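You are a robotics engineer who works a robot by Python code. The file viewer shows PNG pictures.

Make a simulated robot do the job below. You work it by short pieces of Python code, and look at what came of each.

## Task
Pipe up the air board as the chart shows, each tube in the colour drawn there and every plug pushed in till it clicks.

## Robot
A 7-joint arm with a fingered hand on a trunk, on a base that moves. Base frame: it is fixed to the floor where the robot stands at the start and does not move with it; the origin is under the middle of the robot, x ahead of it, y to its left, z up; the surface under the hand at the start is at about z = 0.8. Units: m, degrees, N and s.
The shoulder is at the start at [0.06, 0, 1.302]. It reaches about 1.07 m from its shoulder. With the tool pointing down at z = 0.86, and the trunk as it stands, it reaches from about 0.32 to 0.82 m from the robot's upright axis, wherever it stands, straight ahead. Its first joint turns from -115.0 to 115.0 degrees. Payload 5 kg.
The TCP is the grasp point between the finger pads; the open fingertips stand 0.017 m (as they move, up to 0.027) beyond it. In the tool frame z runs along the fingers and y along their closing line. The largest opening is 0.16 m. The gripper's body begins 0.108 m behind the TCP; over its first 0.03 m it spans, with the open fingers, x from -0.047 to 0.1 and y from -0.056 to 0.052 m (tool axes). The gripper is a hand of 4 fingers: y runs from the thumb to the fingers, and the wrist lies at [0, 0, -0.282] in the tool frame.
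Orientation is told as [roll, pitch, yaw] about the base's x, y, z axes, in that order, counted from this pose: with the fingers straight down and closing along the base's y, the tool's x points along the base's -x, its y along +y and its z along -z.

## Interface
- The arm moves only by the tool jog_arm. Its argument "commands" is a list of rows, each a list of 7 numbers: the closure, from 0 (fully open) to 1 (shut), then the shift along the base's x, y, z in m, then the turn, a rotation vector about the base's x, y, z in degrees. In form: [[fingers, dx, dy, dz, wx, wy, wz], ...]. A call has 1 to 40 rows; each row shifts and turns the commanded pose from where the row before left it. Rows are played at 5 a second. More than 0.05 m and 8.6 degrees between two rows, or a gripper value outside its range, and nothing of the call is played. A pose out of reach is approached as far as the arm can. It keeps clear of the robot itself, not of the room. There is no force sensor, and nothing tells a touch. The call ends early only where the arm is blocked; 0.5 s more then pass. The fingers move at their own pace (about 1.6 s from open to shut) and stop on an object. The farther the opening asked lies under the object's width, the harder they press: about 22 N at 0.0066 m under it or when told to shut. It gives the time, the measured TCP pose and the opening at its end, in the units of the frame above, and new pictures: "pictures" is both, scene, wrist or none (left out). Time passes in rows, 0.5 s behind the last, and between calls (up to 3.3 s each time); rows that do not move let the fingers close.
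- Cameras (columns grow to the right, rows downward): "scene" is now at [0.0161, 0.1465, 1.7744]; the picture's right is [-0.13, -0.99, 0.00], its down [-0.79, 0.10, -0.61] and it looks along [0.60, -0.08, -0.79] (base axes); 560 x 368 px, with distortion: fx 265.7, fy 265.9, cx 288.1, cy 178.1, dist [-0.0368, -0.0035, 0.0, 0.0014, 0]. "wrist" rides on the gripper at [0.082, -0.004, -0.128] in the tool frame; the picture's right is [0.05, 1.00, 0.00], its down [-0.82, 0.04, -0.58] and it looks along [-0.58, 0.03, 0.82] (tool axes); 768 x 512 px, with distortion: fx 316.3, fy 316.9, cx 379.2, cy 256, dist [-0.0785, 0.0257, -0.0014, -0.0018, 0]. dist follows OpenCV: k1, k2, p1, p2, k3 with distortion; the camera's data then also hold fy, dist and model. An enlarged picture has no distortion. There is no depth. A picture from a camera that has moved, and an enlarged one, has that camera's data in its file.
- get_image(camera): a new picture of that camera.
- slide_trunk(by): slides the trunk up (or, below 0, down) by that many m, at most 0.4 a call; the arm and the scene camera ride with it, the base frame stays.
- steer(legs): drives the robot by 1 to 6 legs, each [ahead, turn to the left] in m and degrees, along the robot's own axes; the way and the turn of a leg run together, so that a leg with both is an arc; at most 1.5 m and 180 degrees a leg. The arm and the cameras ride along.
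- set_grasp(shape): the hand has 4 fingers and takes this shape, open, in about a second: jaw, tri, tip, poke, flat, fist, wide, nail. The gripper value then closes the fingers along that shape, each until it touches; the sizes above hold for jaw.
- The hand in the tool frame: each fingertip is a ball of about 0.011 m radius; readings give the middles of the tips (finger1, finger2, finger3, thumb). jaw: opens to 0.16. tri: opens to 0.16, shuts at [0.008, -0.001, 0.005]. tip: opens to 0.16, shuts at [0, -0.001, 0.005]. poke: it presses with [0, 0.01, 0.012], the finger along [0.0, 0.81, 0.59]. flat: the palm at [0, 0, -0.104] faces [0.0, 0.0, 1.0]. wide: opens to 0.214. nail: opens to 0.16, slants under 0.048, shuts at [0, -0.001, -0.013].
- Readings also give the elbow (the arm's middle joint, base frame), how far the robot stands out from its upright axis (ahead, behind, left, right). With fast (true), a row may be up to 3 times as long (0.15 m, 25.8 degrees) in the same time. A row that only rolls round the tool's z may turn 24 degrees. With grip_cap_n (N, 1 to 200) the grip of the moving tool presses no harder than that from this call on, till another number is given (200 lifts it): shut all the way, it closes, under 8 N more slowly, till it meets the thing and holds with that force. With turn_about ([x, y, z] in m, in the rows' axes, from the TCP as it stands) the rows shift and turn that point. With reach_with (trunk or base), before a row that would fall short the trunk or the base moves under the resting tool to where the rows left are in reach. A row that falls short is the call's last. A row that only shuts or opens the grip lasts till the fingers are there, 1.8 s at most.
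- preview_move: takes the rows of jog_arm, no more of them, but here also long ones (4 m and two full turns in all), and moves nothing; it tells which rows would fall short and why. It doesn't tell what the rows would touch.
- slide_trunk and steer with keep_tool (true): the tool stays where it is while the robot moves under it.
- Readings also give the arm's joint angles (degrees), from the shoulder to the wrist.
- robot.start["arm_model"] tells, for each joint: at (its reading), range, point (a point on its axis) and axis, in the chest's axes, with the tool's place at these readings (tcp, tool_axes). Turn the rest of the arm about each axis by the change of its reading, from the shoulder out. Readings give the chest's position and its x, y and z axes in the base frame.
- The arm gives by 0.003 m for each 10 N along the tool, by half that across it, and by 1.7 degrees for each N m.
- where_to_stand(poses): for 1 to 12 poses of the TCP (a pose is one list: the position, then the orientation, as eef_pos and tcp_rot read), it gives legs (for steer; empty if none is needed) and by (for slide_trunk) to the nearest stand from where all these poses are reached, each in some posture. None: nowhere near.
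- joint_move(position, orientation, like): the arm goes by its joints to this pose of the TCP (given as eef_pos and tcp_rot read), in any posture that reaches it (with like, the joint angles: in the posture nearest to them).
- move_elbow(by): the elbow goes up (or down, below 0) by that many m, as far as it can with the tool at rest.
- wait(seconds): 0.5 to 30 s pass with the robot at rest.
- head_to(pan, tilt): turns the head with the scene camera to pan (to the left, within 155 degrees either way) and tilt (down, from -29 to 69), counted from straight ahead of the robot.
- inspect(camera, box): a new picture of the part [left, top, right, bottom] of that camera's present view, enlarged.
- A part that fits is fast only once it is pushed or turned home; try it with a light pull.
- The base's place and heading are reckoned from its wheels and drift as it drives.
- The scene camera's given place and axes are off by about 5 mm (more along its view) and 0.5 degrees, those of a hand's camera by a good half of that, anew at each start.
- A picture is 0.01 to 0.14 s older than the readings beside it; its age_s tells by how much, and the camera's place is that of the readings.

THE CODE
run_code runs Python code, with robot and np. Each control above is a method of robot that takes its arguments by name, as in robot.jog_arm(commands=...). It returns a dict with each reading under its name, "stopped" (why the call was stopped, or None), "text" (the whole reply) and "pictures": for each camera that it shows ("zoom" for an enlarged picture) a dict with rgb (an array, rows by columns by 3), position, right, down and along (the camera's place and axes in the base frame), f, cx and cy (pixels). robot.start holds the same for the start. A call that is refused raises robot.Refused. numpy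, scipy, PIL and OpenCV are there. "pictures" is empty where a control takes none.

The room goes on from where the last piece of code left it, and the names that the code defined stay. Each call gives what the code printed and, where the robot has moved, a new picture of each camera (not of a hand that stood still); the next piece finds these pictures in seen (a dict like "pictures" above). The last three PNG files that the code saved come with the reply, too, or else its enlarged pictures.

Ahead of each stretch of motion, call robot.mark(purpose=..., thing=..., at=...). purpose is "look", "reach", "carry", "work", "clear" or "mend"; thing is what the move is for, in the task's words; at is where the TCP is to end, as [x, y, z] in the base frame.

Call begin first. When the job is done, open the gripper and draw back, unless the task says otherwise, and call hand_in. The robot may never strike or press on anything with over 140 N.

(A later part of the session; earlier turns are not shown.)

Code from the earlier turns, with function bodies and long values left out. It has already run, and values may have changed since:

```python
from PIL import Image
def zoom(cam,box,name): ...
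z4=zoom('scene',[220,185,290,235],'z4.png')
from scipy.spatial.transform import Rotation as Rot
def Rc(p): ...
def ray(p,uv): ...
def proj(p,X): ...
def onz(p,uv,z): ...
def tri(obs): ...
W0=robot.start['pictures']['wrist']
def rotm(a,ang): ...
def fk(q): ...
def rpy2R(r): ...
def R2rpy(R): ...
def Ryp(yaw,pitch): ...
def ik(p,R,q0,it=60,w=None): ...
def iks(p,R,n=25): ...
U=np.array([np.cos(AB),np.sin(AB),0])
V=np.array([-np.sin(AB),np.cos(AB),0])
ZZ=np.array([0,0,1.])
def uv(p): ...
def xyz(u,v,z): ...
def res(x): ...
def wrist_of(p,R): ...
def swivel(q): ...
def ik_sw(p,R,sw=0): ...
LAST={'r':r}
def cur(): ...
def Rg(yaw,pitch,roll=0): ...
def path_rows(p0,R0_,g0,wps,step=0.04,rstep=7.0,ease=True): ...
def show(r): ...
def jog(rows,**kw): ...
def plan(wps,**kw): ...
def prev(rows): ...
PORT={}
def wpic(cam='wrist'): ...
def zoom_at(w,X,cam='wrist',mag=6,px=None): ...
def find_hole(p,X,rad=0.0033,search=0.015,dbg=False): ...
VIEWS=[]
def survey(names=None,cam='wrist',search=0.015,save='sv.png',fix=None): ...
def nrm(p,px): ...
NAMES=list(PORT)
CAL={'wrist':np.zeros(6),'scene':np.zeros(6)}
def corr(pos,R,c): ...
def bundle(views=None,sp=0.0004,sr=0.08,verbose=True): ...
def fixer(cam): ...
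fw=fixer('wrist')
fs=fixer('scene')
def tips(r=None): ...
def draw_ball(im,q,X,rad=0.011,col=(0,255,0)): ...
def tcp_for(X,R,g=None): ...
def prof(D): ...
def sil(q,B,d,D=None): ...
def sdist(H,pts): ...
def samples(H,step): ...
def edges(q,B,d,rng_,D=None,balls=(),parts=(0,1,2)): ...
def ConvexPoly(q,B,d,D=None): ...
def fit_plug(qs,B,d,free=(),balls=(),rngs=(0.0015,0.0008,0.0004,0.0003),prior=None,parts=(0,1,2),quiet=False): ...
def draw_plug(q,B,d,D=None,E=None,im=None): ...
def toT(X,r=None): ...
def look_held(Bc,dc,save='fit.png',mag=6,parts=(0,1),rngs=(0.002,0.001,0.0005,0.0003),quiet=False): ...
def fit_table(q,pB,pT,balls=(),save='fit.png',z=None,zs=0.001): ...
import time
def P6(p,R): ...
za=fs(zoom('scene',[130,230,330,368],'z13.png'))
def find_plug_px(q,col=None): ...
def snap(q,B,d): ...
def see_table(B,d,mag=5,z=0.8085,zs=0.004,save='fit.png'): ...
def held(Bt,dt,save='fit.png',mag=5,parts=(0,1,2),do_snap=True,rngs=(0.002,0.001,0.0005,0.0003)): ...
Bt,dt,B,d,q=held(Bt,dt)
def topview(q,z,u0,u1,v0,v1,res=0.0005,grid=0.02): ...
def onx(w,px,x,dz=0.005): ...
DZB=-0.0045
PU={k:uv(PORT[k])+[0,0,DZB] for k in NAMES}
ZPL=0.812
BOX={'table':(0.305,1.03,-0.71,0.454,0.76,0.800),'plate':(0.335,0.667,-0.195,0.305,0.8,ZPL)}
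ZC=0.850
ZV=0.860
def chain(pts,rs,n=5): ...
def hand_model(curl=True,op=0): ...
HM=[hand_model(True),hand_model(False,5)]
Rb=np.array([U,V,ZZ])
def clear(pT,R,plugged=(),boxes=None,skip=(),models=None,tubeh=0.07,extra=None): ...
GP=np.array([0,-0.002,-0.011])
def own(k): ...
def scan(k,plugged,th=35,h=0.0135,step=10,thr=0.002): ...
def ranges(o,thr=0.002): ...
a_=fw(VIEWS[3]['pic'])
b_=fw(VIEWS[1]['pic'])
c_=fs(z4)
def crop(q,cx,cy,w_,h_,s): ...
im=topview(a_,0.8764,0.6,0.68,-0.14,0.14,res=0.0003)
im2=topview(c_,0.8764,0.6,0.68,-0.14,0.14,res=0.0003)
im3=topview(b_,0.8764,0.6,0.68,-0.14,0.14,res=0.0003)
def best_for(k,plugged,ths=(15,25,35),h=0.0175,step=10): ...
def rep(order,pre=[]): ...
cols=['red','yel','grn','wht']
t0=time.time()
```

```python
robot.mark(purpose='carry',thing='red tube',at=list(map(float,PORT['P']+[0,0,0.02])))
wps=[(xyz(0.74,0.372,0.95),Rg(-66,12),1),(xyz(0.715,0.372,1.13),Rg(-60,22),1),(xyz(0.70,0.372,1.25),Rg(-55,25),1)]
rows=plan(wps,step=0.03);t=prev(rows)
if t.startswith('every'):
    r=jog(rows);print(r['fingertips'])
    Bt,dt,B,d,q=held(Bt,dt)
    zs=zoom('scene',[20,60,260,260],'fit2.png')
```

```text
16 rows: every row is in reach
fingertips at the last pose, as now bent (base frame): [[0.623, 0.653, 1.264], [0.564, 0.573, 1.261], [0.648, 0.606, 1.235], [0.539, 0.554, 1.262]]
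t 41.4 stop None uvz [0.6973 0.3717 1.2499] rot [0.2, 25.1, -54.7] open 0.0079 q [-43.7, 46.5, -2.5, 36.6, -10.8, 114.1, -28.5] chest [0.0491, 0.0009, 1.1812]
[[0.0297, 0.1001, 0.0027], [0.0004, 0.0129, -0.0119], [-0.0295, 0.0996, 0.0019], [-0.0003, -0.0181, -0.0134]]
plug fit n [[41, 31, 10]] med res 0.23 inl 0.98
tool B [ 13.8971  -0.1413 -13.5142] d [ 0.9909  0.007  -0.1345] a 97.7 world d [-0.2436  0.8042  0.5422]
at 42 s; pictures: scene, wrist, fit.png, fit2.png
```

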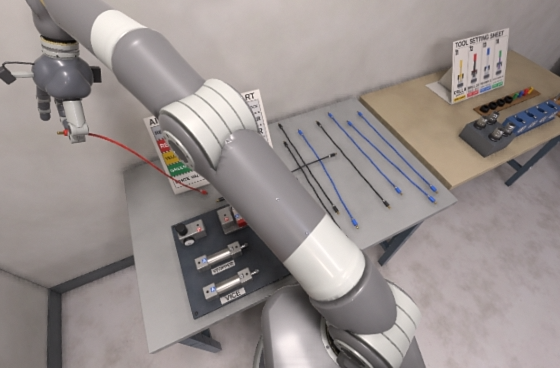

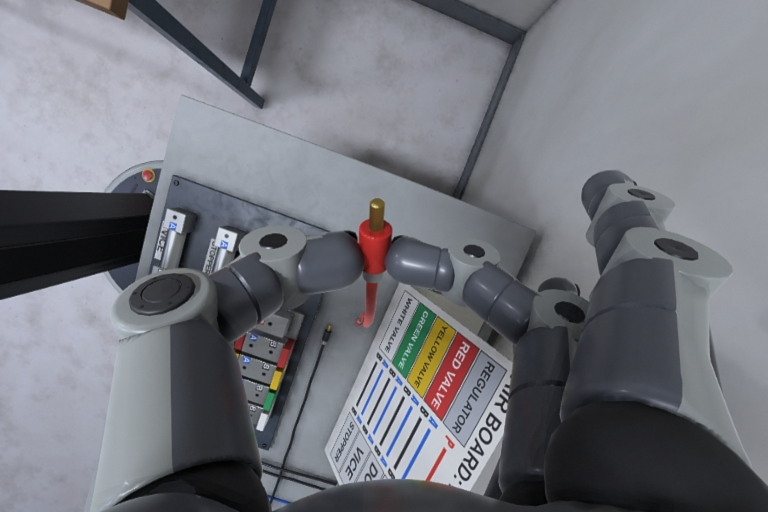

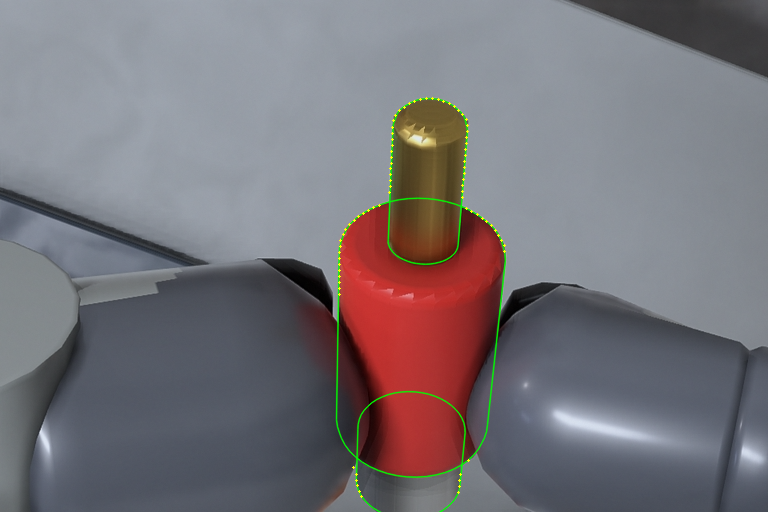

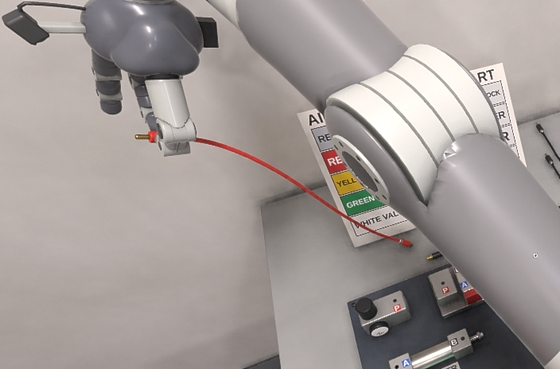

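```python
rr=robot.get_image(camera='wrist');print([k for k in rr if k not in('text','pictures')]);pw=rr['pictures']['wrist']
if 'eef_pos' in rr: print(rr['eef_pos'],LAST['r']['eef_pos'])
def mount(pw,r):
    R=rpy2R(r['tcp_rot']);return R.T@(pw['position']-np.array(r['eef_pos'])),R.T@Rc(pw)
print(mount(pw,LAST['r']));print(mount(W0,robot.start))
for v_ in VIEWS:
    if v_['cam']=='wrist': print(mount(v_['pic'],v_['r'])[0]*1e3)
zs=fs(zs);p,R=cur()
E_=onz(zs,(410,244),0.803);P_=p+R@np.array([0,0,-0.011]);print(uv(E_),uv(P_))
n=np.cross(E_-P_,ZZ);n/=np.linalg.norm(n);hdir=(E_-P_)*[1,1,0];hdir/=np.linalg.norm(hdir)
pts=[]
for px in [(137,137),(152,137),(198,141),(230,150),(260,164),(290,181),(320,200),(350,219),(375,233),(398,241),(410,244)]:
    o,dd=ray(zs,px);X=o+dd*((P_-o)@n)/(dd@n);pts.append([(X-P_)@hdir,X[2]])
pts=np.array(pts);print(pts,np.linalg.norm(np.diff(pts,axis=0),axis=1).sum())
import mujoco;print(mujoco.__version__)
```

```text
['stopped', 'taken']
(array([ 0.0816, -0.0025, -0.1271]), array([[ 0.0532, -0.8158, -0.576 ],
       [ 0.9986,  0.0439,  0.0299],
       [ 0.001 , -0.5767,  0.8169]]))
(array([ 0.0817, -0.0043, -0.1278]), array([[ 0.0501, -0.8154, -0.5769],
       [ 0.9988,  0.0406,  0.0294],
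       [-0.0006, -0.5776,  0.8164]]))
[  81.7076   -4.2574 -127.8   ]
[  83.4109   -4.419  -127.7523]
[  82.1001   -5.197  -127.3632]
[  82.8846   -4.763  -128.698 ]
[0.7562 0.1509 0.803 ] [0.6986 0.3673 1.2599]
[[-0.0197  1.2731]
 [-0.0079  1.2659]
 [ 0.0285  1.2366]
 [ 0.052   1.205 ]
 [ 0.0723  1.1632]
 [ 0.093   1.1103]
 [ 0.1153  1.0449]
 [ 0.1417  0.9675]
 [ 0.1693  0.8963]
 [ 0.2033  0.8348]
 [ 0.2239  0.803 ]] 0.5386352949410678
3.10.0
at 42 s; pictures: none, as the robot has not moved
```

```python
MP=np.array([0.0821,-0.0041,-0.1278]);MR=np.array([[0.0505,-0.8155,-0.5768],[0.9987,0.0412,0.0292],[0,-0.5775,0.8164]])
u_,_,vt=np.linalg.svd(MR);MR=u_@vt
def fw(pw,r=None):
    """wrist picture with its pose taken from the TCP reading and the fixed mount"""
    r=r or LAST['r'];R=rpy2R(r['tcp_rot']);q=dict(pw)
    pos,Rr=corr(np.array(r['eef_pos'])+R@MP,R@MR,CAL['wrist']);q.update(position=pos,right=Rr[:,0],down=Rr[:,1],along=Rr[:,2]);return q
Bt,dt,B,d,q=held(Bt,dt);Bt,dt,B,d,q=held(Bt,dt)
r=robot.wait(seconds=2);LAST['r']=r;show(r);Bt,dt,B,d,q=held(Bt,dt,save='fit.png')
r=jog([[1,0,0,0,0,0,0]]*3,grip_cap_n=12);print(r['fingertips']);Bt,dt,B,d,q=held(Bt,dt,save='fit2.png')
r=robot.wait(seconds=2);LAST['r']=r;show(r);print(r['fingertips']);Bt,dt,B,d,q=held(Bt,dt,save='fit3.png')
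```

```text
plug fit n [[41, 30, 9]] med res 0.23 inl 0.98
tool B [ 14.4284  -1.8335 -14.554 ] d [ 0.9898  0.0101 -0.1424] a 98.2 world d [-0.2394  0.8009  0.5489]
plug fit n [[41, 30, 9]] med res 0.21 inl 0.98
tool B [ 14.4251  -1.8342 -14.5393] d [ 0.9898  0.0098 -0.1423] a 98.2 world d [-0.2397  0.8009  0.5488]
t 44.5 stop None uvz [0.6974 0.3718 1.2497] rot [0.2, 25.1, -54.6] open 0.0079 q [-43.7, 46.6, -2.5, 36.5, -10.8, 114.1, -28.6] chest [0.0493, 0.001, 1.1812]
plug fit n [[41, 31, 10]] med res 0.20 inl 0.98
tool B [ 14.4082  -1.8363 -14.557 ] d [ 0.9894  0.0092 -0.145 ] a 98.3 world d [-0.2413  0.7989  0.551 ]
t 45.4 stop None uvz [0.6973 0.3718 1.2497] rot [0.2, 25.1, -54.6] open 0.0061 q [-43.7, 46.6, -2.5, 36.5, -10.8, 114.1, -28.6] chest [0.0492, 0.001, 1.1812]
[[0.0303, 0.0955, 0.0044], [0.001, 0.0121, -0.0114], [-0.0304, 0.0949, 0.0035], [-0.0003, -0.0181, -0.0134]]
plug fit n [[41, 26, 8]] med res 0.22 inl 0.96
tool B [ 14.4853  -1.9151 -14.325 ] d [ 0.9887  0.0107 -0.1494] a 98.6 world d [-0.239   0.7969  0.5548]
t 47.7 stop None uvz [0.6973 0.3718 1.2497] rot [0.2, 25.1, -54.6] open 0.0055 q [-43.7, 46.6, -2.5, 36.5, -10.8, 114.1, -28.6] chest [0.0493, 0.001, 1.1812]
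[[0.0303, 0.0955, 0.0044], [0.001, 0.0121, -0.0114], [-0.0304, 0.0949, 0.0035], [-0.0003, -0.0181, -0.0134]]
plug fit n [[41, 27, 6]] med res 0.26 inl 0.95
tool B [ 14.4503  -1.9213 -14.2448] d [ 0.9885  0.0107 -0.151 ] a 98.7 world d [-0.2388  0.7961  0.5561]
at 48 s; pictures: scene, wrist, fit.png, fit2.png, fit3.png
```

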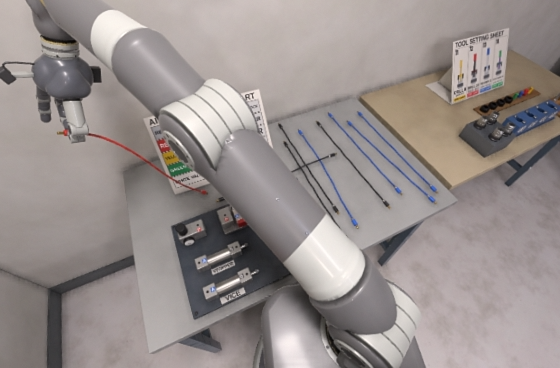

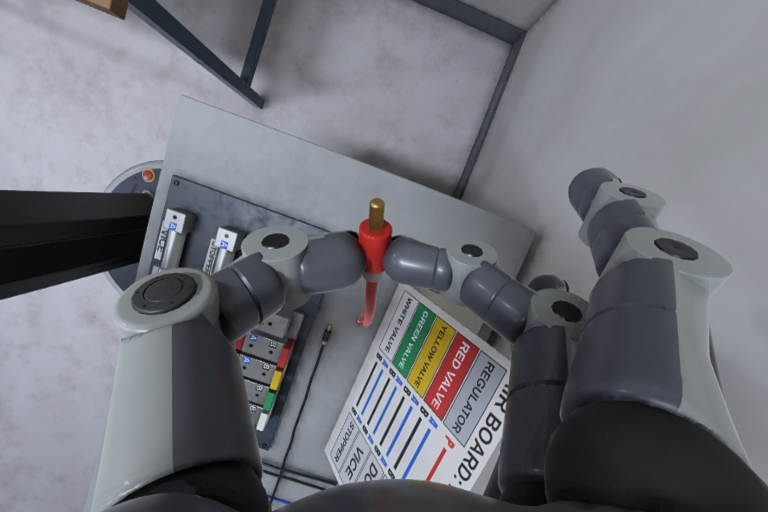

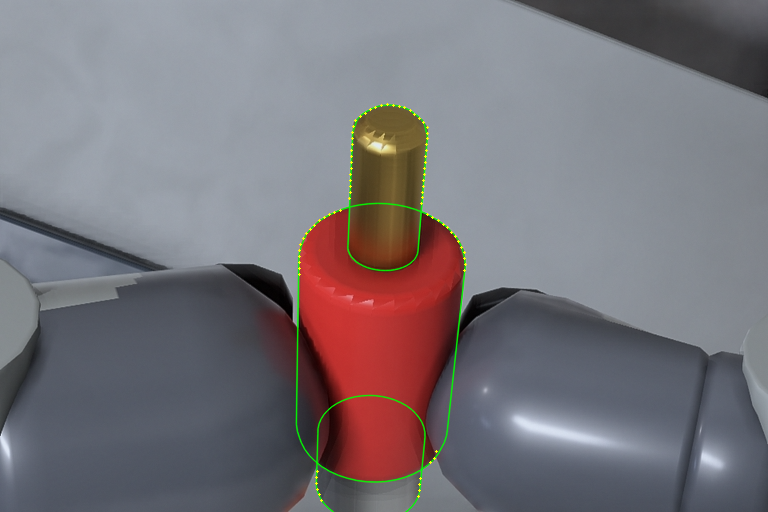

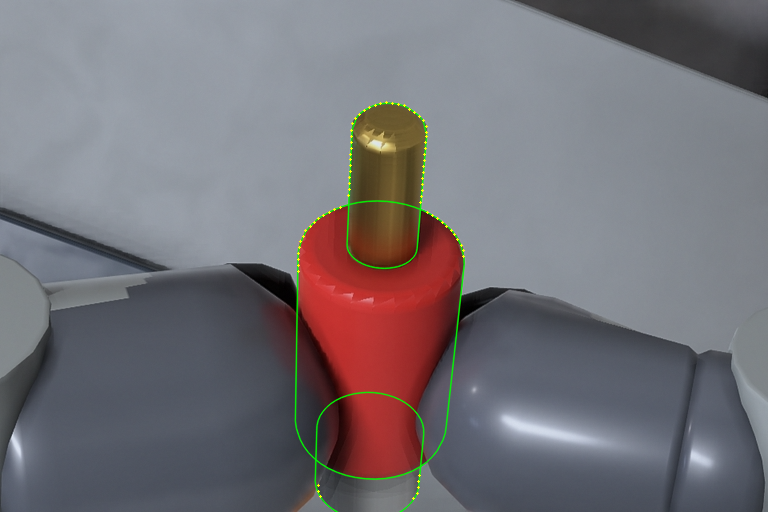

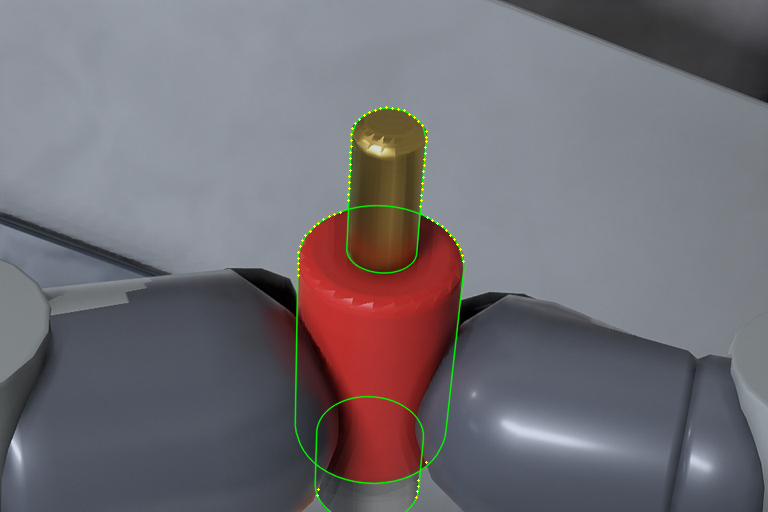

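```python
NS=22;LT=0.4595;SL=LT/NS
def tube_xml(EI,mp,w=0.03,mu=0.6,GJr=0.7):
    g=''.join('<geom type="box" pos="%f %f %f" size="%f %f %f" friction="%f" contype="1" conaffinity="2"/>'%((b[0]+b[1])/2,(b[2]+b[3])/2,(b[4]+b[5])/2,(b[1]-b[0])/2,(b[3]-b[2])/2,(b[5]-b[4])/2,mu) for b in BOX.values())
    g+='<geom type="box" pos="0.872 0.051 0.929" size="0.003 0.21 0.15" euler="0 30 0" contype="1" conaffinity="2"/>'
    k=EI/SL;fr='friction="%f" contype="2" conaffinity="1"'%mu
    s='<body name="p0" pos="0 0 2"><freejoint/><geom type="sphere" size="0.003" mass="0.05" contype="0" conaffinity="0"/><inertial pos="0 0 0" mass="0.05" diaginertia="1e-4 1e-4 1e-4"/>'
    for i in range(NS):
        kk=k*(2 if i==0 else 1)
        s+='<body name="s%d" pos="%f 0 0"><joint type="ball" stiffness="%g" damping="%g" armature="2e-6"/><geom type="capsule" fromto="0 0 0 %f 0 0" size="0.003" mass="%g" %s/>'%(i,0.03 if i==0 else SL,kk,k*0.03,SL,w*SL,fr)
    s+='<body name="p1" pos="%f 0 0"><joint type="ball" stiffness="%g" damping="%g" armature="2e-6"/><geom type="cylinder" fromto="0.008 0 0 0.03 0 0" size="0.007" mass="%g" %s/><geom type="capsule" fromto="0.03 0 0 0.04 0 0" size="0.003" mass="0.0003" %s/></body>'%(SL,2*k,k*0.03,mp,fr,fr)
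    s+='</body>'*(NS+1)
    return '<mujoco><option timestep="0.001" integrator="implicitfast" cone="elliptic" impratio="10"/><worldbody>%s<body name="m0" mocap="true" pos="0 0 2"/><body name="m1" mocap="true" pos="%f 0 2"/>%s</worldbody><equality><weld body1="m0" body2="p0" solref="0.003 1" solimp="0.99 0.999 0.001"/><weld body1="m1" body2="p1" solref="0.004 1" solimp="0.999 0.9999 0.001" active="false"/></equality></mujoco>'%(g,0.03+LT,s)
def plugframe(dv,yv):
    x=-dv/np.linalg.norm(dv);y=yv-x*(x@yv);y/=np.linalg.norm(y);return np.array([x,y,np.cross(x,y)]).T
def quat(Rm): return np.roll(Rot.from_matrix(Rm).as_quat(),1)
class Tube:
    """works in u,v,z. B: front face of the held plug, d: pin direction, y: closing line"""
    def __init__(s,B,d,y,EI=0.0009,mp=0.005,**k):
        s.m=mujoco.MjModel.from_xml_string(tube_xml(EI,mp,**k));s.d=mujoco.MjData(s.m)
        s.d.qpos[:3]=B;s.d.qpos[3:7]=quat(plugframe(d,y));s.d.mocap_pos[0]=B;s.d.mocap_quat[0]=s.d.qpos[3:7];s.i=0;mujoco.mj_forward(s.m,s.d)
    def go(s,B,d,y,T):
        i=s.i;p0=s.d.mocap_pos[i].copy();r0=Rot.from_quat(np.roll(s.d.mocap_quat[i],-1));F=plugframe(d,y) if i==0 else plugframe(-d,y)
        B=np.array(B)-(0.03*d if i else 0);rv=(Rot.from_matrix(F)*r0.inv()).as_rotvec();n=max(1,int(T/0.01))
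        for j in range(1,n+1):
            s.d.mocap_pos[i]=p0+(B-p0)*j/n;s.d.mocap_quat[i]=np.roll((Rot.from_rotvec(rv*j/n)*r0).as_quat(),1);mujoco.mj_step(s.m,s.d,10)
    def rest(s,T): mujoco.mj_step(s.m,s.d,int(T/0.001))
    def pts(s): return s.d.xpos[4:].copy()
    def end(s):
        dd=s.d.xmat[-1].reshape(3,3)[:,0];return s.d.xpos[-1]+0.03*dd,dd.copy()
    def state(s):
        import copy;return copy.copy(s.d)
p,R=cur();Bu=Rb@(p+R@Bt);du=Rb@R@dt;yu=Rb@R[:,1]
Pu=uv(P_);hu=uv(hdir)
def hang(EI,mp,mu):
    T=Tube(np.array([0.757,0.387,0.8075]),np.array([0,1.,0]),np.array([1.,0,0]),EI,mp,mu=mu);T.rest(0.1);T.go(Bu,du,yu,3.0);T.rest(0.5)
    P=T.pts();Q=np.c_[(P-Pu)@hu,P[:,2]];e,dd=T.end()
    err=[np.interp(-z,-Q[:,1],Q[:,0])-h for h,z in pts[3:9]];return T,np.array(err),e+0.013*dd,dd
t0=time.time()
for EI in(0.0003,0.0006,0.0012):
    for mp in(0.002,0.008):
        T,err,e,dd=hang(EI,mp,0.8);print(EI,mp,(err*1e3).round(),e,dd)
print(time.time()-t0)
```

```text
0.0003 0.002 [ -6. -14. -25. -35. -41. -38.] [0.7369 0.1634 0.8005] [ 0.0967 -0.6708 -0.7353]
0.0003 0.008 [ -8. -16. -27. -36. -42. -40.] [0.7345 0.163  0.8007] [ 0.0911 -0.6973 -0.711 ]
0.0006 0.002 [ -0.  -4. -10. -16. -20. -17.] [0.7388 0.1549 0.8002] [ 0.0641 -0.5781 -0.8135]
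0.0006 0.008 [ -1.  -5. -12. -19. -22. -19.] [0.7367 0.1549 0.8004] [ 0.0653 -0.604  -0.7943]
0.0012 0.002 [ 7. 10. 12. 11.  9.  8.] [0.7427 0.1532 0.7998] [ 0.0562 -0.4001 -0.9147]
0.0012 0.008 [ 6.  9. 10.  9.  6.  5.] [0.7395 0.1525 0.7999] [ 0.0405 -0.434  -0.9   ]
20.32714533805847
at 48 s; pictures: none, as the robot has not moved
```

```python
import copy
T0,err,e,dd=hang(0.0009,0.004,0.8);print((err*1e3).round(),e)
def sim_rows(T,rows,Bt,dt,p=None,R=None,every=4,dt_row=0.2,verbose=True):
    if p is None: p,R=cur()
    for i,row in enumerate(rows):
        p=p+np.array(row[1:4]);R=Rot.from_rotvec(row[4:7],degrees=True).as_matrix()@R
        T.go(Rb@(p+R@Bt),Rb@R@dt,Rb@R[:,1],dt_row)
        if verbose and i%every==every-1: print(i,'tcp',uv(p).round(3),'end',T.end()[0].round(3),T.end()[1].round(2))
    T.rest(0.7)
    if verbose: print('final end',T.end()[0].round(3),T.end()[1].round(2),'top',T.pts()[T.pts()[:,2].argmax()].round(3))
    return p,R
def clone(T):
    N=copy.copy(T);N.d=copy.copy(T.d);return N
wps=[(xyz(0.66,0.42,1.335),Rg(-85,12),1),(xyz(0.59,0.40,1.34),Rg(-160,-5),1),(xyz(0.62,0.29,1.29),Rg(-232,-28),1),(xyz(0.645,0.235,1.19),Rg(-242,-45),1)]
rowsA=plan(wps,step=0.035,rstep=7.5);prev(rowsA)
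T=clone(T0);pA,RA=sim_rows(T,rowsA,Bt,dt);TA=clone(T)
rowsB=path_rows(pA,RA,1,[(xyz(0.64,0.225,1.08),Rg(-242,-48),1),(xyz(0.61,0.165,0.91),Rg(-242,-48),1)],step=0.03)
sim_rows(T,rowsB,Bt,dt,pA,RA,every=2)
```

```text
[ 4.  5.  4.  0. -2. -1.] [0.7398 0.1521 0.8   ]
29 rows: would fall short: row 4 (row 4: the arm is stretched; short by 0.021 m and 8.0 degrees; another posture of the arm reaches the last pose; with reach_with the robot looks for a place from which the rows are in reach)
fingertips at the last pose, as now bent (base frame): [[0.468, 0.362, 1.166], [0.537, 0.41, 1.198], [0.448, 0.4, 1.209], [0.564, 0.423, 1.2]]
3 tcp [0.667 0.415 1.329] end [0.632 0.385 0.869] [-0.05  0.19 -0.98]
7 tcp [0.634 0.423 1.338] end [0.577 0.363 0.884] [ 0.03  0.06 -1.  ]
11 tcp [0.603 0.414 1.34 ] end [0.512 0.334 0.897] [ 0.03 -0.09 -1.  ]
15 tcp [0.589 0.395 1.34 ] end [0.431 0.404 0.91 ] [-0.11 -0.01 -0.99]
19 tcp [0.596 0.357 1.328] end [0.471 0.463 0.91 ] [-0.06  0.1  -0.99]
23 tcp [0.614 0.306 1.301] end [0.57  0.417 0.885] [ 0.04 -0.02 -1.  ]
27 tcp [0.641 0.244 1.209] end [0.606 0.379 0.816] [-0.02 -0.   -1.  ]
final end [0.61  0.375 0.813] [-0.04 -0.09 -0.99] top [0.64  0.279 1.217]
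1 tcp [0.644 0.233 1.146] end [0.61  0.378 0.812] [-0.01 -0.38 -0.93]
3 tcp [0.641 0.226 1.088] end [0.609 0.381 0.81 ] [-0.   -0.63 -0.78]
5 tcp [0.635 0.215 1.031] end [0.609 0.383 0.809] [ 0.01 -0.78 -0.63]
7 tcp [0.626 0.196 0.977] end [0.608 0.384 0.808] [ 0.09 -0.84 -0.54]
9 tcp [0.613 0.172 0.923] end [0.602 0.382 0.807] [ 0.56 -0.7  -0.44]
final end [0.596 0.389 0.807] [1. 0. 0.] top [0.553 0.241 0.965]
at 48 s; pictures: scene, wrist
```

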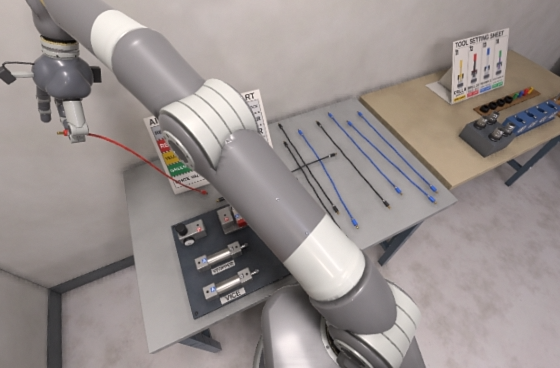

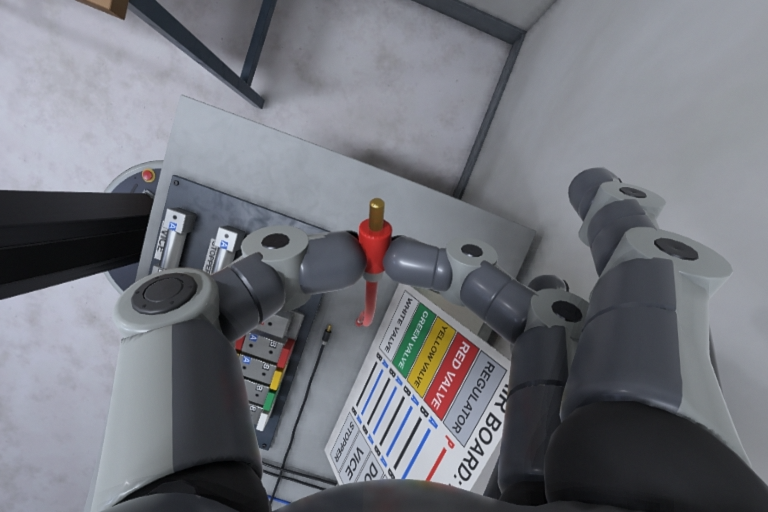

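```python
p,R=cur();p1=p+[0,0,0.09]
T1=clone(T0);T1.go(Rb@(p1+R@Bt),Rb@R@dt,Rb@R[:,1],1.5);T1.rest(0.5);print(T1.end())
wps=[(xyz(0.63,0.40,1.345),Rg(-140,2),1),(xyz(0.64,0.34,1.32),Rg(-215,-22),1),(xyz(0.675,0.285,1.22),Rg(-256,-42),1),(xyz(0.66,0.23,1.13),Rg(-256,-48),1),(xyz(0.625,0.175,1.02),Rg(-248,-48),1),(xyz(0.61,0.16,0.91),Rg(-242,-48),1)]
rowsA=path_rows(p1,R,1,wps,step=0.035,rstep=7.5);print(len(rowsA))
T=clone(T1);pA,RA=sim_rows(T,rowsA,Bt,dt,p1,R,every=2)
pP=tcp_for(PORT['P']+[0,0,0.01],Rg(-242,-30),GP)
T.go(Rb@(PORT['P']),np.array([0,0,-1.]),Rb@RA[:,1],2);T.rest(1);print(T.end(),T.pts()[::3].round(3))
def follow(rows,q0,p,R,chest_,sw=None):
    q=np.array(q0,float);out=[]
    for row in rows:
        p=p+np.array(row[1:4]);R=Rot.from_rotvec(row[4:7],degrees=True).as_matrix()@R
        q,ok=ik(p-chest_,R,q);out.append(np.r_[q,ok])
    return np.array(out)
print(follow(rowsA,r['joint angles'],p1,R,np.array(r['chest position'])+[0,0,0.09])[::4].round(0))
```

```text
(array([0.7152, 0.3392, 0.8692]), array([-0.0169,  0.147 , -0.989 ]))
40
1 tcp [0.683 0.378 1.341] end [0.716 0.245 0.88 ] [ 0.07 -0.12 -0.99]
3 tcp [0.666 0.386 1.343] end [0.635 0.27  0.882] [-0.04 -0.06 -1.  ]
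5 tcp [0.652 0.392 1.344] end [0.595 0.345 0.884] [-0.04  0.12 -0.99]
7 tcp [0.641 0.396 1.345] end [0.596 0.286 0.894] [ 0.05 -0.04 -1.  ]
9 tcp [0.634 0.399 1.345] end [0.529 0.344 0.895] [-0.05  0.03 -1.  ]
11 tcp [0.63  0.4   1.345] end [0.506 0.357 0.9  ] [-0.06 -0.   -1.  ]
13 tcp [0.63  0.398 1.344] end [0.532 0.356 0.901] [ 0.04 -0.06 -1.  ]
15 tcp [0.631 0.39  1.342] end [0.486 0.418 0.909] [-0.08  0.05 -1.  ]
17 tcp [0.632 0.378 1.338] end [0.502 0.42  0.908] [-0.04  0.01 -1.  ]
19 tcp [0.635 0.363 1.332] end [0.536 0.416 0.904] [ 0.02 -0.03 -1.  ]
21 tcp [0.638 0.348 1.325] end [0.517 0.467 0.911] [-0.09  0.08 -0.99]
23 tcp [0.643 0.334 1.314] end [0.577 0.452 0.9  ] [-0.    0.02 -1.  ]
25 tcp [0.658 0.318 1.288] end [0.621 0.452 0.881] [ 0.01  0.02 -1.  ]
27 tcp [0.673 0.299 1.249] end [0.643 0.468 0.858] [-0.05  0.09 -0.99]
29 tcp [0.673 0.277 1.205] end [0.716 0.417 0.814] [ 0.07  0.01 -1.  ]
31 tcp [0.663 0.239 1.145] end [0.717 0.419 0.812] [ 0.21 -0.19 -0.96]
33 tcp [0.647 0.204 1.086] end [0.713 0.422 0.811] [ 0.47 -0.26 -0.84]
35 tcp [0.626 0.177 1.027] end [0.704 0.42  0.806] [ 0.95  0.07 -0.31]
37 tcp [0.615 0.164 0.962] end [0.702 0.419 0.807] [1.   0.04 0.  ]
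39 tcp [0.61 0.16 0.91] end [0.701 0.418 0.809] [1.   0.03 0.09]
final end [0.701 0.417 0.809] [1.   0.01 0.09] top [0.576 0.232 0.953]
(array([0.7044, 0.4167, 0.8065]), array([ 0.8969,  0.3099, -0.3155])) [[0.592 0.116 0.894]
 [0.581 0.138 0.95 ]
 [0.559 0.191 0.972]
 [0.544 0.25  0.959]
 [0.546 0.302 0.925]
 [0.568 0.345 0.885]
 [0.607 0.377 0.849]
 [0.659 0.401 0.823]]
[[-45.  44.  -3.  41. -10. 111. -24.   1.]
 [-55.  36. -12.  53.  -9. 100.  12.   1.]
 [-65.  36. -20.  52. -15. 105.  42.   1.]
 [-67.  45. -27.  38. -23. 122.  62.   1.]
 [-63.  48. -30.  34. -18. 133.  80.   1.]
 [-61.  44. -35.  45.  -6. 128. 103.   1.]
 [-63.  39. -42.  65.  15. 112. 125.   1.]
 [-65.  36. -48.  91.  44.  89. 134.   1.]
 [-54.  41. -40. 104.  56.  89. 111.   1.]
 [-44.  53. -33. 104.  54.  91.  91.   1.]]
at 48 s; pictures: none, as the robot has not moved
```

```python
r=robot.slide_trunk(by=0.1);LAST['r']=r;show(r)
wps=[(xyz(0.65,0.44,1.365),Rg(-95,12),1),(xyz(0.63,0.41,1.365),Rg(-150,0),1),(xyz(0.64,0.33,1.33),Rg(-215,-22),1),(xyz(0.67,0.26,1.24),Rg(-256,-42),1)]
rows=plan(wps,step=0.035,rstep=7.5);t=prev(rows)
if t.startswith('every'):
    r=jog(rows);Bt,dt,B,d,q=held(Bt,dt)
```

```text
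t 49.5 stop None uvz [0.7003 0.3717 1.3492] rot [0.2, 25.1, -54.6] open 0.0054 q [-43.9, 46.8, -3.4, 36.2, -10.4, 114.5, -29.0] chest [0.0493, 0.0009, 1.2807]
30 rows: every row is in reach
fingertips at the last pose, as now bent (base frame): [[0.468, 0.412, 1.218], [0.546, 0.443, 1.25], [0.457, 0.455, 1.258], [0.575, 0.449, 1.251]]
t 56.3 stop None uvz [0.6696 0.2594 1.2412] rot [0.3, -41.7, 104.0] open 0.0052 q [-65.9, 34.7, -51.2, 94.5, 45.1, 91.0, 131.1] chest [0.0493, 0.0006, 1.2808]
plug fit n [[33, 27, 4]] med res 0.34 inl 0.97
tool B [ 14.5322  -1.8644 -15.0205] d [ 0.9482  0.032  -0.3161] a 108.4 world d [-0.0943 -0.914  -0.3947]
at 57 s; pictures: scene, wrist, fit.png
```

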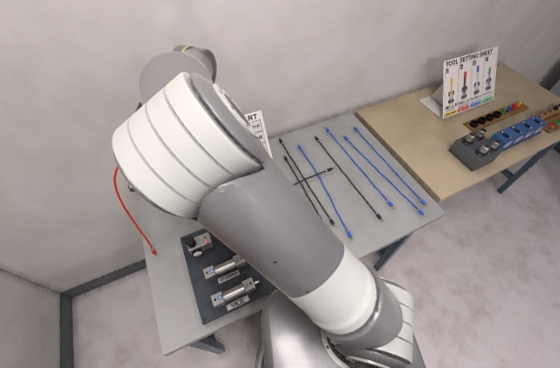

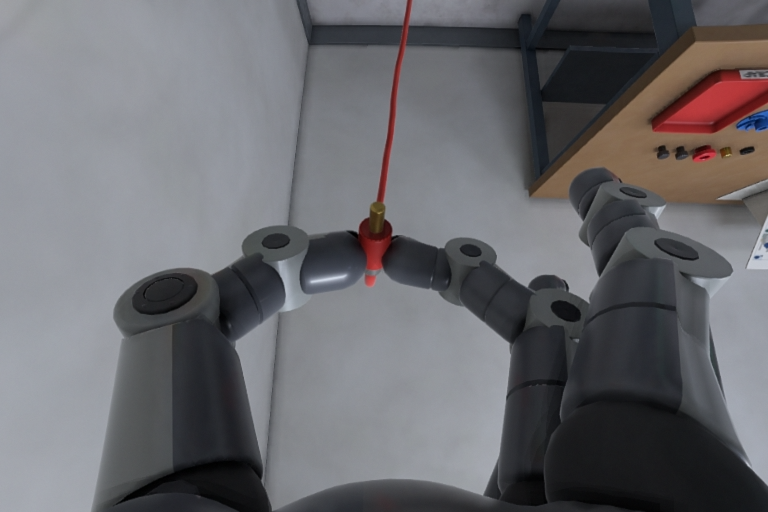

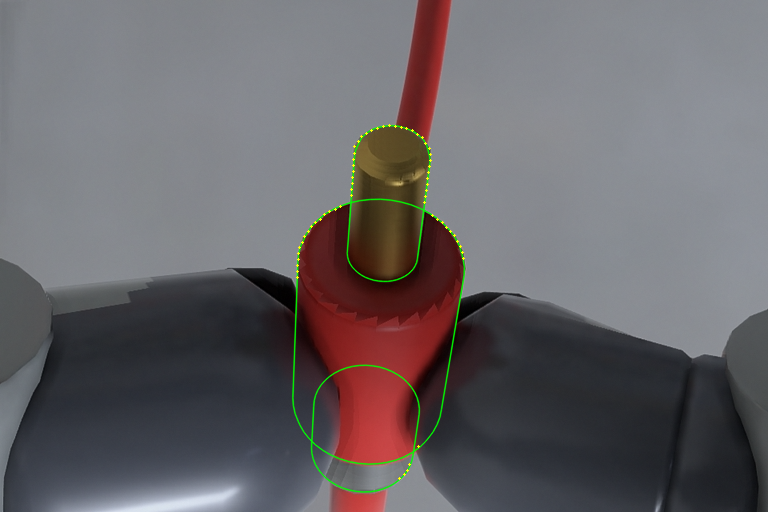

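```python
p,R=cur()
T2=clone(T1);T2.go(Rb@(p+R@Bt),Rb@R@dt,Rb@R[:,1],3);T2.rest(1.5);print(T2.end())
wps=[(xyz(0.65,0.34,1.32),Rg(-215,-15),1),(xyz(0.63,0.40,1.34),Rg(-150,8),1),(xyz(0.63,0.42,1.34),Rg(-75,15),1),(xyz(0.645,0.39,1.335),Rg(0,12),1)]
rows1=plan(wps,step=0.035,rstep=7.8);prev(rows1)
T=clone(T2);pA,RA=sim_rows(T,rows1,Bt,dt,every=4)
wps2=[(xyz(0.62,0.385,1.28),Rg(18,10),1),(xyz(0.46,0.385,1.15),Rg(18,8),1),(xyz(0.31,0.385,0.95),Rg(18,5),1),(xyz(0.27,0.385,0.83),Rg(18,5),1)]
rows2=path_rows(pA,RA,1,wps2,step=0.04)
pB,RB=sim_rows(T,rows2,Bt,dt,pA,RA,every=2)
print(follow(rows1+rows2,r['joint angles'],p,R,np.array(r['chest position']))[::4].round(0))
ws=fs(wpic('scene'));print('corner',uv(onz(ws,(162,355),0.8045)),'edge',uv(onz(fs(za),(119,283),0.8045)),uv(onz(fs(za),(420,113),0.8045)))
```

```text
(array([0.6704, 0.4312, 0.8399]), array([-0.0372,  0.1129, -0.9929]))
36 rows: would fall short: row 35 (row 35: joint 4, 6 at its end (1 is at the shoulder); short by 0.004 m and 5.0 degrees; the last pose is in reach with the trunk moved by 0.05 m; with reach_with the robot looks for a place from which the rows are in reach)
fingertips at the last pose, as now bent (base frame): [[0.462, 0.665, 1.336], [0.494, 0.582, 1.346], [0.52, 0.665, 1.324], [0.494, 0.552, 1.348]]
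3 tcp [0.658 0.309 1.295] end [0.637 0.437 0.869] [ 0.03  0.03 -1.  ]
7 tcp [0.647 0.35  1.324] end [0.577 0.409 0.879] [ 0.02 -0.07 -1.  ]
11 tcp [0.636 0.381 1.336] end [0.507 0.44  0.887] [-0.09  0.06 -0.99]
15 tcp [0.63  0.401 1.34 ] end [0.527 0.401 0.877] [-0.03  0.04 -1.  ]
19 tcp [0.63  0.412 1.34 ] end [0.574 0.319 0.876] [ 0.04 -0.09 -1.  ]
23 tcp [0.63  0.419 1.34 ] end [0.588 0.333 0.871] [-0.03 -0.01 -1.  ]
27 tcp [0.631 0.418 1.34 ] end [0.637 0.353 0.869] [-0.03  0.05 -1.  ]
31 tcp [0.637 0.407 1.338] end [0.718 0.322 0.872] [ 0.06 -0.05 -1.  ]
35 tcp [0.645 0.39  1.335] end [0.742 0.34  0.869] [ 0.04 -0.04 -1.  ]
final end [0.714 0.375 0.866] [-0.04  0.05 -1.  ] top [0.658 0.383 1.338]
1 tcp [0.635 0.387 1.306] end [0.741 0.348 0.842] [ 0.05 -0.06 -1.  ]
3 tcp [0.606 0.384 1.263] end [0.742 0.37  0.812] [ 0.16 -0.12 -0.98]
5 tcp [0.546 0.384 1.216] end [0.75  0.373 0.812] [-0.21 -0.18 -0.96]
7 tcp [0.478 0.385 1.166] end [0.755 0.382 0.811] [ 0.02 -0.51 -0.86]
9 tcp [0.424 0.385 1.112] end [0.738 0.396 0.807] [0.99 0.13 0.01]
11 tcp [0.374 0.385 1.052] end [0.738 0.396 0.808] [0.95 0.3  0.07]
13 tcp [0.33  0.385 0.989] end [0.738 0.397 0.808] [0.96 0.29 0.03]
15 tcp [0.298 0.385 0.922] end [0.753 0.397 0.808] [0.95 0.33 0.03]
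17 tcp [0.275 0.385 0.849] end [0.763 0.395 0.808] [0.95 0.29 0.05]
final end [0.763 0.394 0.808] [0.97 0.26 0.05] top [0.284 0.382 0.834]
[[ -66.   35.  -51.   91.   41.   93.  131.    1.]
 [ -66.   40.  -46.   65.   14.  111.  125.    1.]
 [ -67.   44.  -40.   48.   -5.  121.  107.    1.]
 [ -72.   42.  -36.   48.  -12.  113.   89.    1.]
 [ -75.   37.  -32.   56.  -13.  100.   70.    1.]
 [ -70.   34.  -24.   59.  -10.   94.   42.    1.]
 [ -63.   35.  -15.   57.   -9.   96.   10.    1.]
 [ -56.   41.   -8.   45.  -17.  111.  -25.    1.]
 [ -53.   53.   -5.   24.  -34.  136.  -67.    1.]
 [ -53.   60.   -1.   12.  -55.  154. -103.    0.]
 [ -52.   39.    9.   63.  -32.  103.  -81.    1.]
 [ -56.   29.   12.   95.  -20.   73.  -61.    1.]
 [ -64.   32.   12.  112.  -15.   47.  -43.    1.]
 [ -74.   46.    9.  116.  -12.   24.  -28.    1.]]
corner [0.3096 0.4454 0.8045] edge [0.2993 0.444  0.8045] [0.3174 0.0186 0.8045]
at 61 s; pictures: scene, wrist
```

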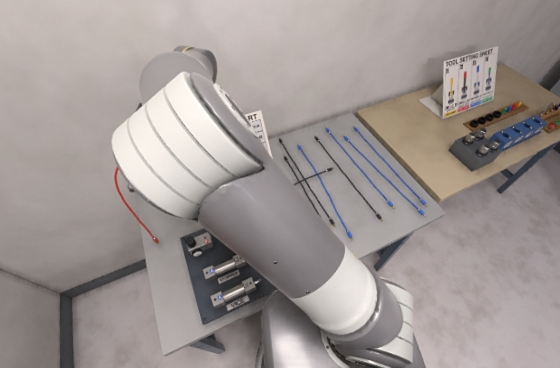

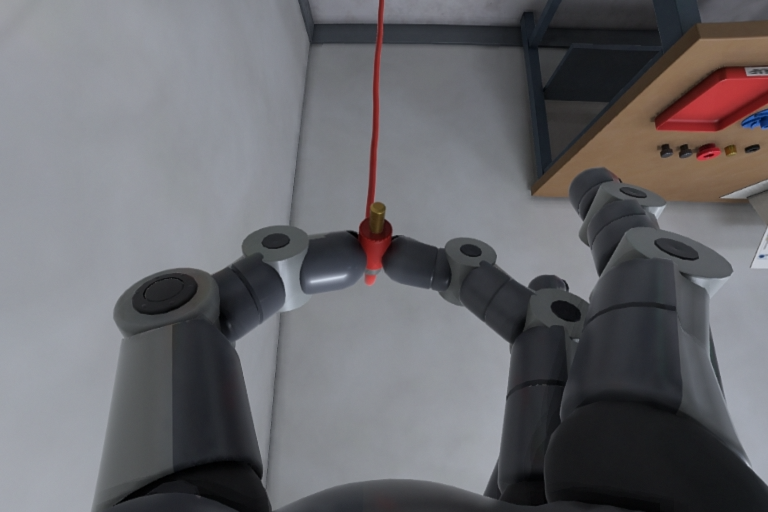

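```python
wps=[(xyz(0.65,0.34,1.32),Rg(-215,-15),1),(xyz(0.63,0.40,1.34),Rg(-150,8),1),(xyz(0.615,0.42,1.34),Rg(-75,12),1),(xyz(0.59,0.39,1.335),Rg(0,5),1)]
rows1=plan(wps,step=0.035,rstep=7.8);t=prev(rows1)
if t.startswith('every'):
    r=jog(rows1);Bt,dt,B,d,q=held(Bt,dt)
    wps2=[(xyz(0.565,0.38,1.28),Rg(18,5),1),(xyz(0.44,0.375,1.15),Rg(18,8),1),(xyz(0.31,0.375,0.96),Rg(18,8),1),(xyz(0.265,0.375,0.84),Rg(18,8),1)]
    rows2=plan(wps2,step=0.035);prev(rows2)
```

```text
36 rows: every row is in reach
fingertips at the last pose, as now bent (base frame): [[0.41, 0.649, 1.332], [0.441, 0.566, 1.346], [0.469, 0.649, 1.327], [0.441, 0.536, 1.348]]
t 68.4 stop None uvz [0.5892 0.3912 1.3338] rot [-0.3, 4.7, -0.3] open 0.0048 q [-57.9, 37.2, -0.7, 51.2, -34.3, 115.9, -70.8] chest [0.0489, 0.0004, 1.2807]
plug fit n [[27, 27, 0]] med res 0.41 inl 0.95
tool B [ 15.1713  -1.6522 -16.8148] d [ 0.9106  0.036  -0.4118] a 114.3 world d [-0.8176  0.3106  0.4848]
20 rows: every row is in reach
fingertips at the last pose, as now bent (base frame): [[0.078, 0.519, 0.84], [0.134, 0.45, 0.852], [0.134, 0.538, 0.833], [0.144, 0.422, 0.854]]
at 70 s; pictures: scene, wrist, fit.png
```

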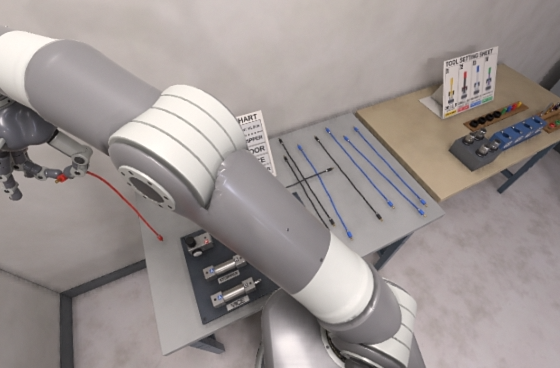

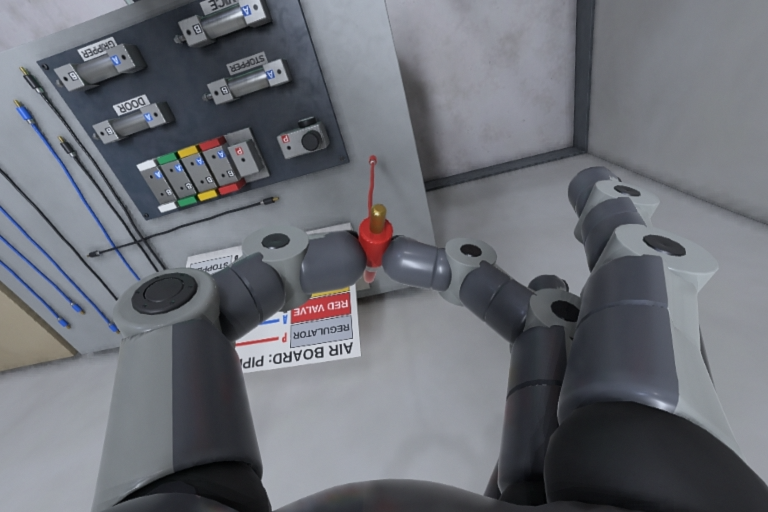

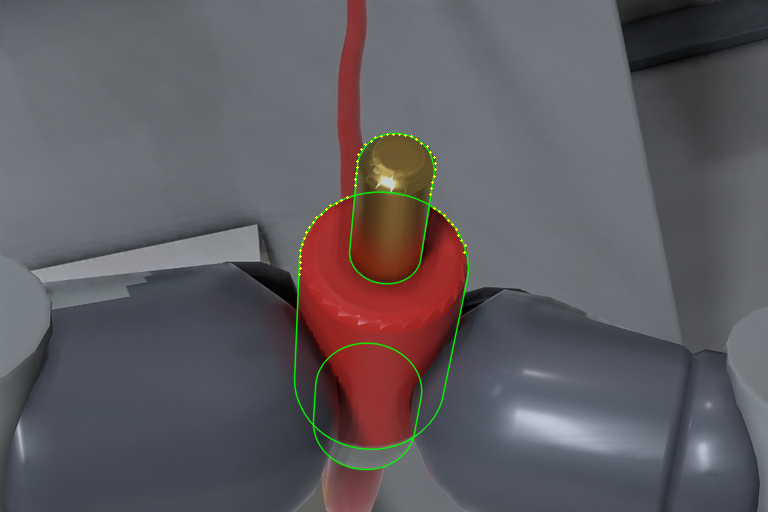

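```python
wps2=[(xyz(0.575,0.395,1.28),Rg(18,5),1),(xyz(0.44,0.385,1.15),Rg(18,8),1),(xyz(0.31,0.378,0.96),Rg(18,8),1),(xyz(0.262,0.375,0.83),Rg(18,8),1)]
r=jog(plan(wps2,step=0.035));Bt,dt,B,d,q=held(Bt,dt)
```

```text
t 74.9 stop None uvz [0.262  0.3754 0.83  ] rot [-0.2, 7.9, 18.2] open 0.0048 q [-75.8, 53.0, 7.3, 115.1, -0.9, 18.6, -36.1] chest [0.0489, -0.0004, 1.2824]
plug fit n [[32, 30, 3]] med res 0.29 inl 0.93
tool B [ 15.3595  -1.5529 -15.3392] d [ 0.9334  0.0362 -0.357 ] a 110.9 world d [-0.8756  0.0344  0.4818]
at 75 s; pictures: scene, wrist, fit.png
```

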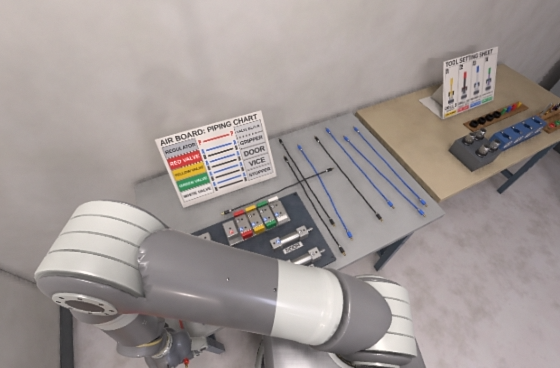

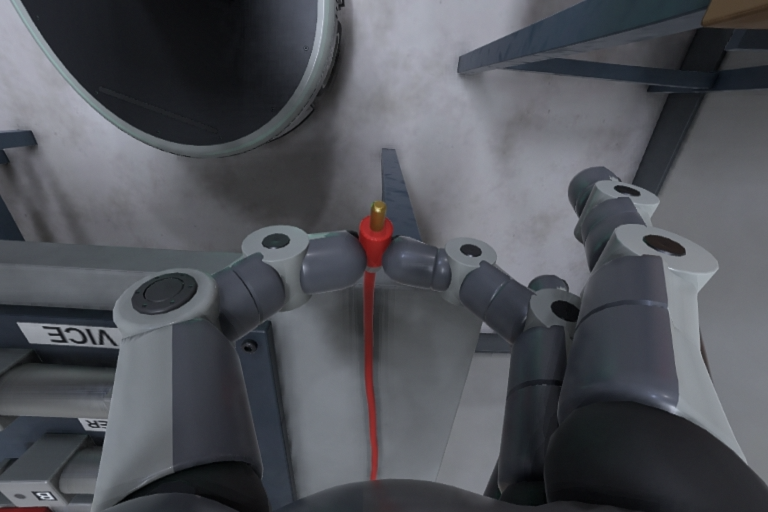

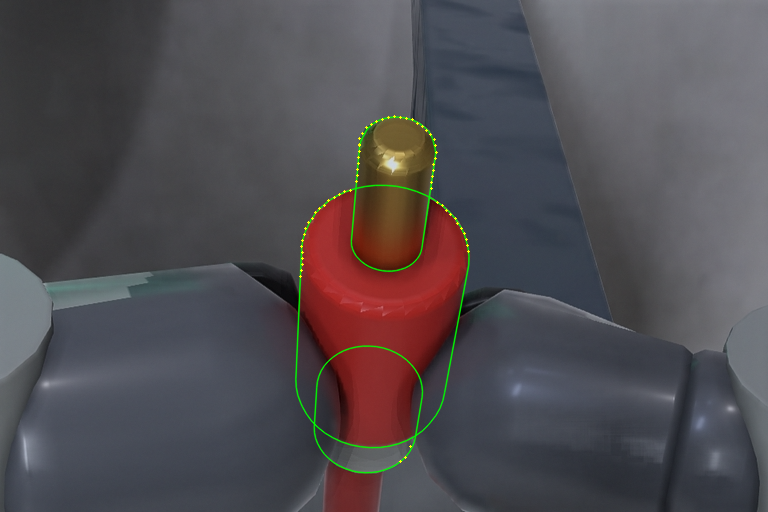

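```python
w=fw(wpic());print([uv(onz(w,px,0.8045)) for px in [(5,240),(120,246),(235,256)]])
robot.mark(purpose='work',thing='turn the red plug upright in the pinch',at=list(map(float,xyz(0.262,0.375,0.735))))
r=jog(plan([(xyz(0.262,0.375,0.765),Rg(18,8),1)],step=0.02),grip_cap_n=5);print(r['fingertips'])
w=fw(wpic());q=fw(zoom_at(w,None,px=(378,250),mag=4));Image.fromarray(q['rgb']).save('zp2.png')
```

```text
[array([0.286 , 0.1532, 0.8045]), array([0.2863, 0.2226, 0.8045]), array([0.2894, 0.292 , 0.8045])]
t 76.4 stop None uvz [0.2614 0.3735 0.7674] rot [0.4, 8.2, 18.2] open 0.0055 q [-75.0, 62.2, 7.6, 110.7, -0.4, 12.6, -35.3] chest [0.0487, -0.0004, 1.2824]
[[0.0307, 0.0981, 0.0029], [0.0, 0.0131, -0.0114], [-0.0299, 0.0989, 0.0025], [-0.001, -0.017, -0.0146]]
at 76 s; pictures: scene, wrist, zp2.png
```

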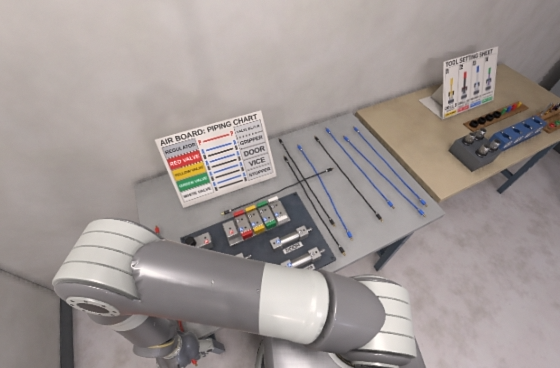

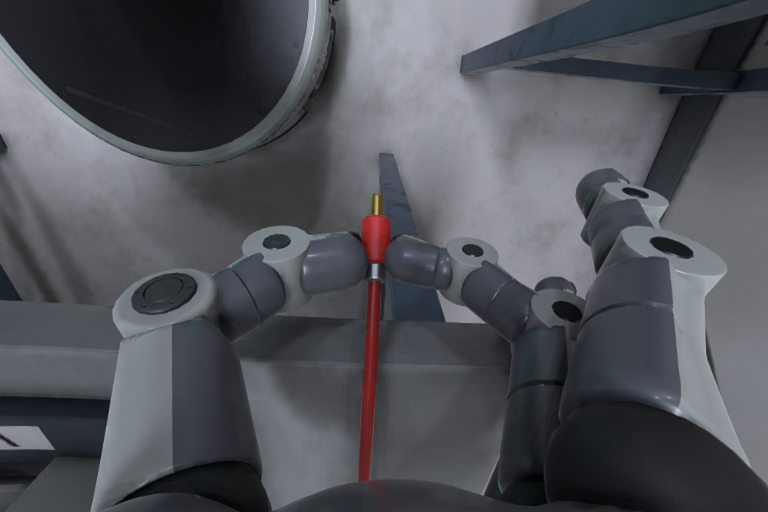

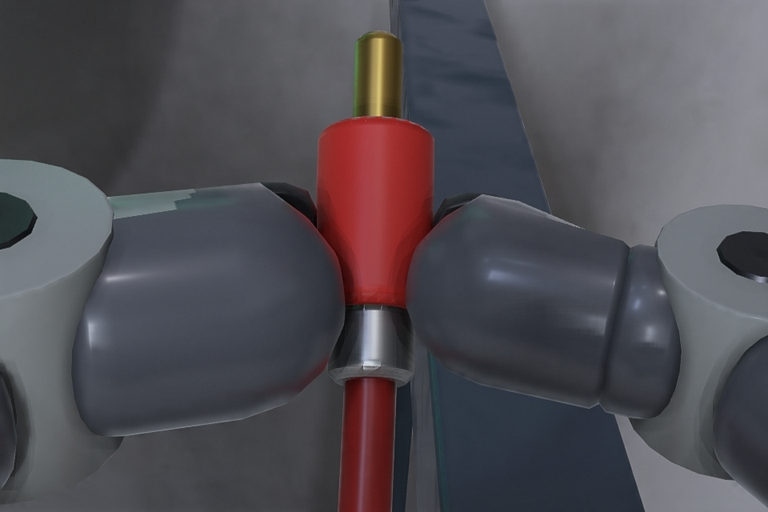

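```python
a0=np.radians(48);Bt,dt,B,d,q=held(np.array([0.013,-0.002,0.0]),np.array([np.sin(a0),0,np.cos(a0)]))
def seat(Bt,dt):
    c=np.array([0,Bt[1],-0.013-0.0045]);h=(Bt-c)@dt;off=Bt-h*dt-c;print('h %.1f'%(h*1e3),'offset',off*1e3)
seat(Bt,dt)
w=fw(wpic());print([uv(onz(w,px,0.8045)) for px in [(5,345),(260,361),(500,366)]])
ws=fs(wpic('scene'));zs=zoom('scene',[140,315,230,368],'fit2.png')
```

```text
plug fit n [[49, 46, 0]] med res 0.20 inl 0.99
tool B [ 6.5478 -1.4989  6.1367] d [ 0.641  -0.0092  0.7675] a 39.9 world d [-0.7439 -0.0064 -0.6683]
h 22.3 offset [-7.7704  0.2051  6.4917]
[array([0.3034, 0.2107, 0.8045]), array([0.3061, 0.3231, 0.8045]), array([0.3055, 0.4303, 0.8045])]
at 76 s; pictures: fit.png, fit2.png
```

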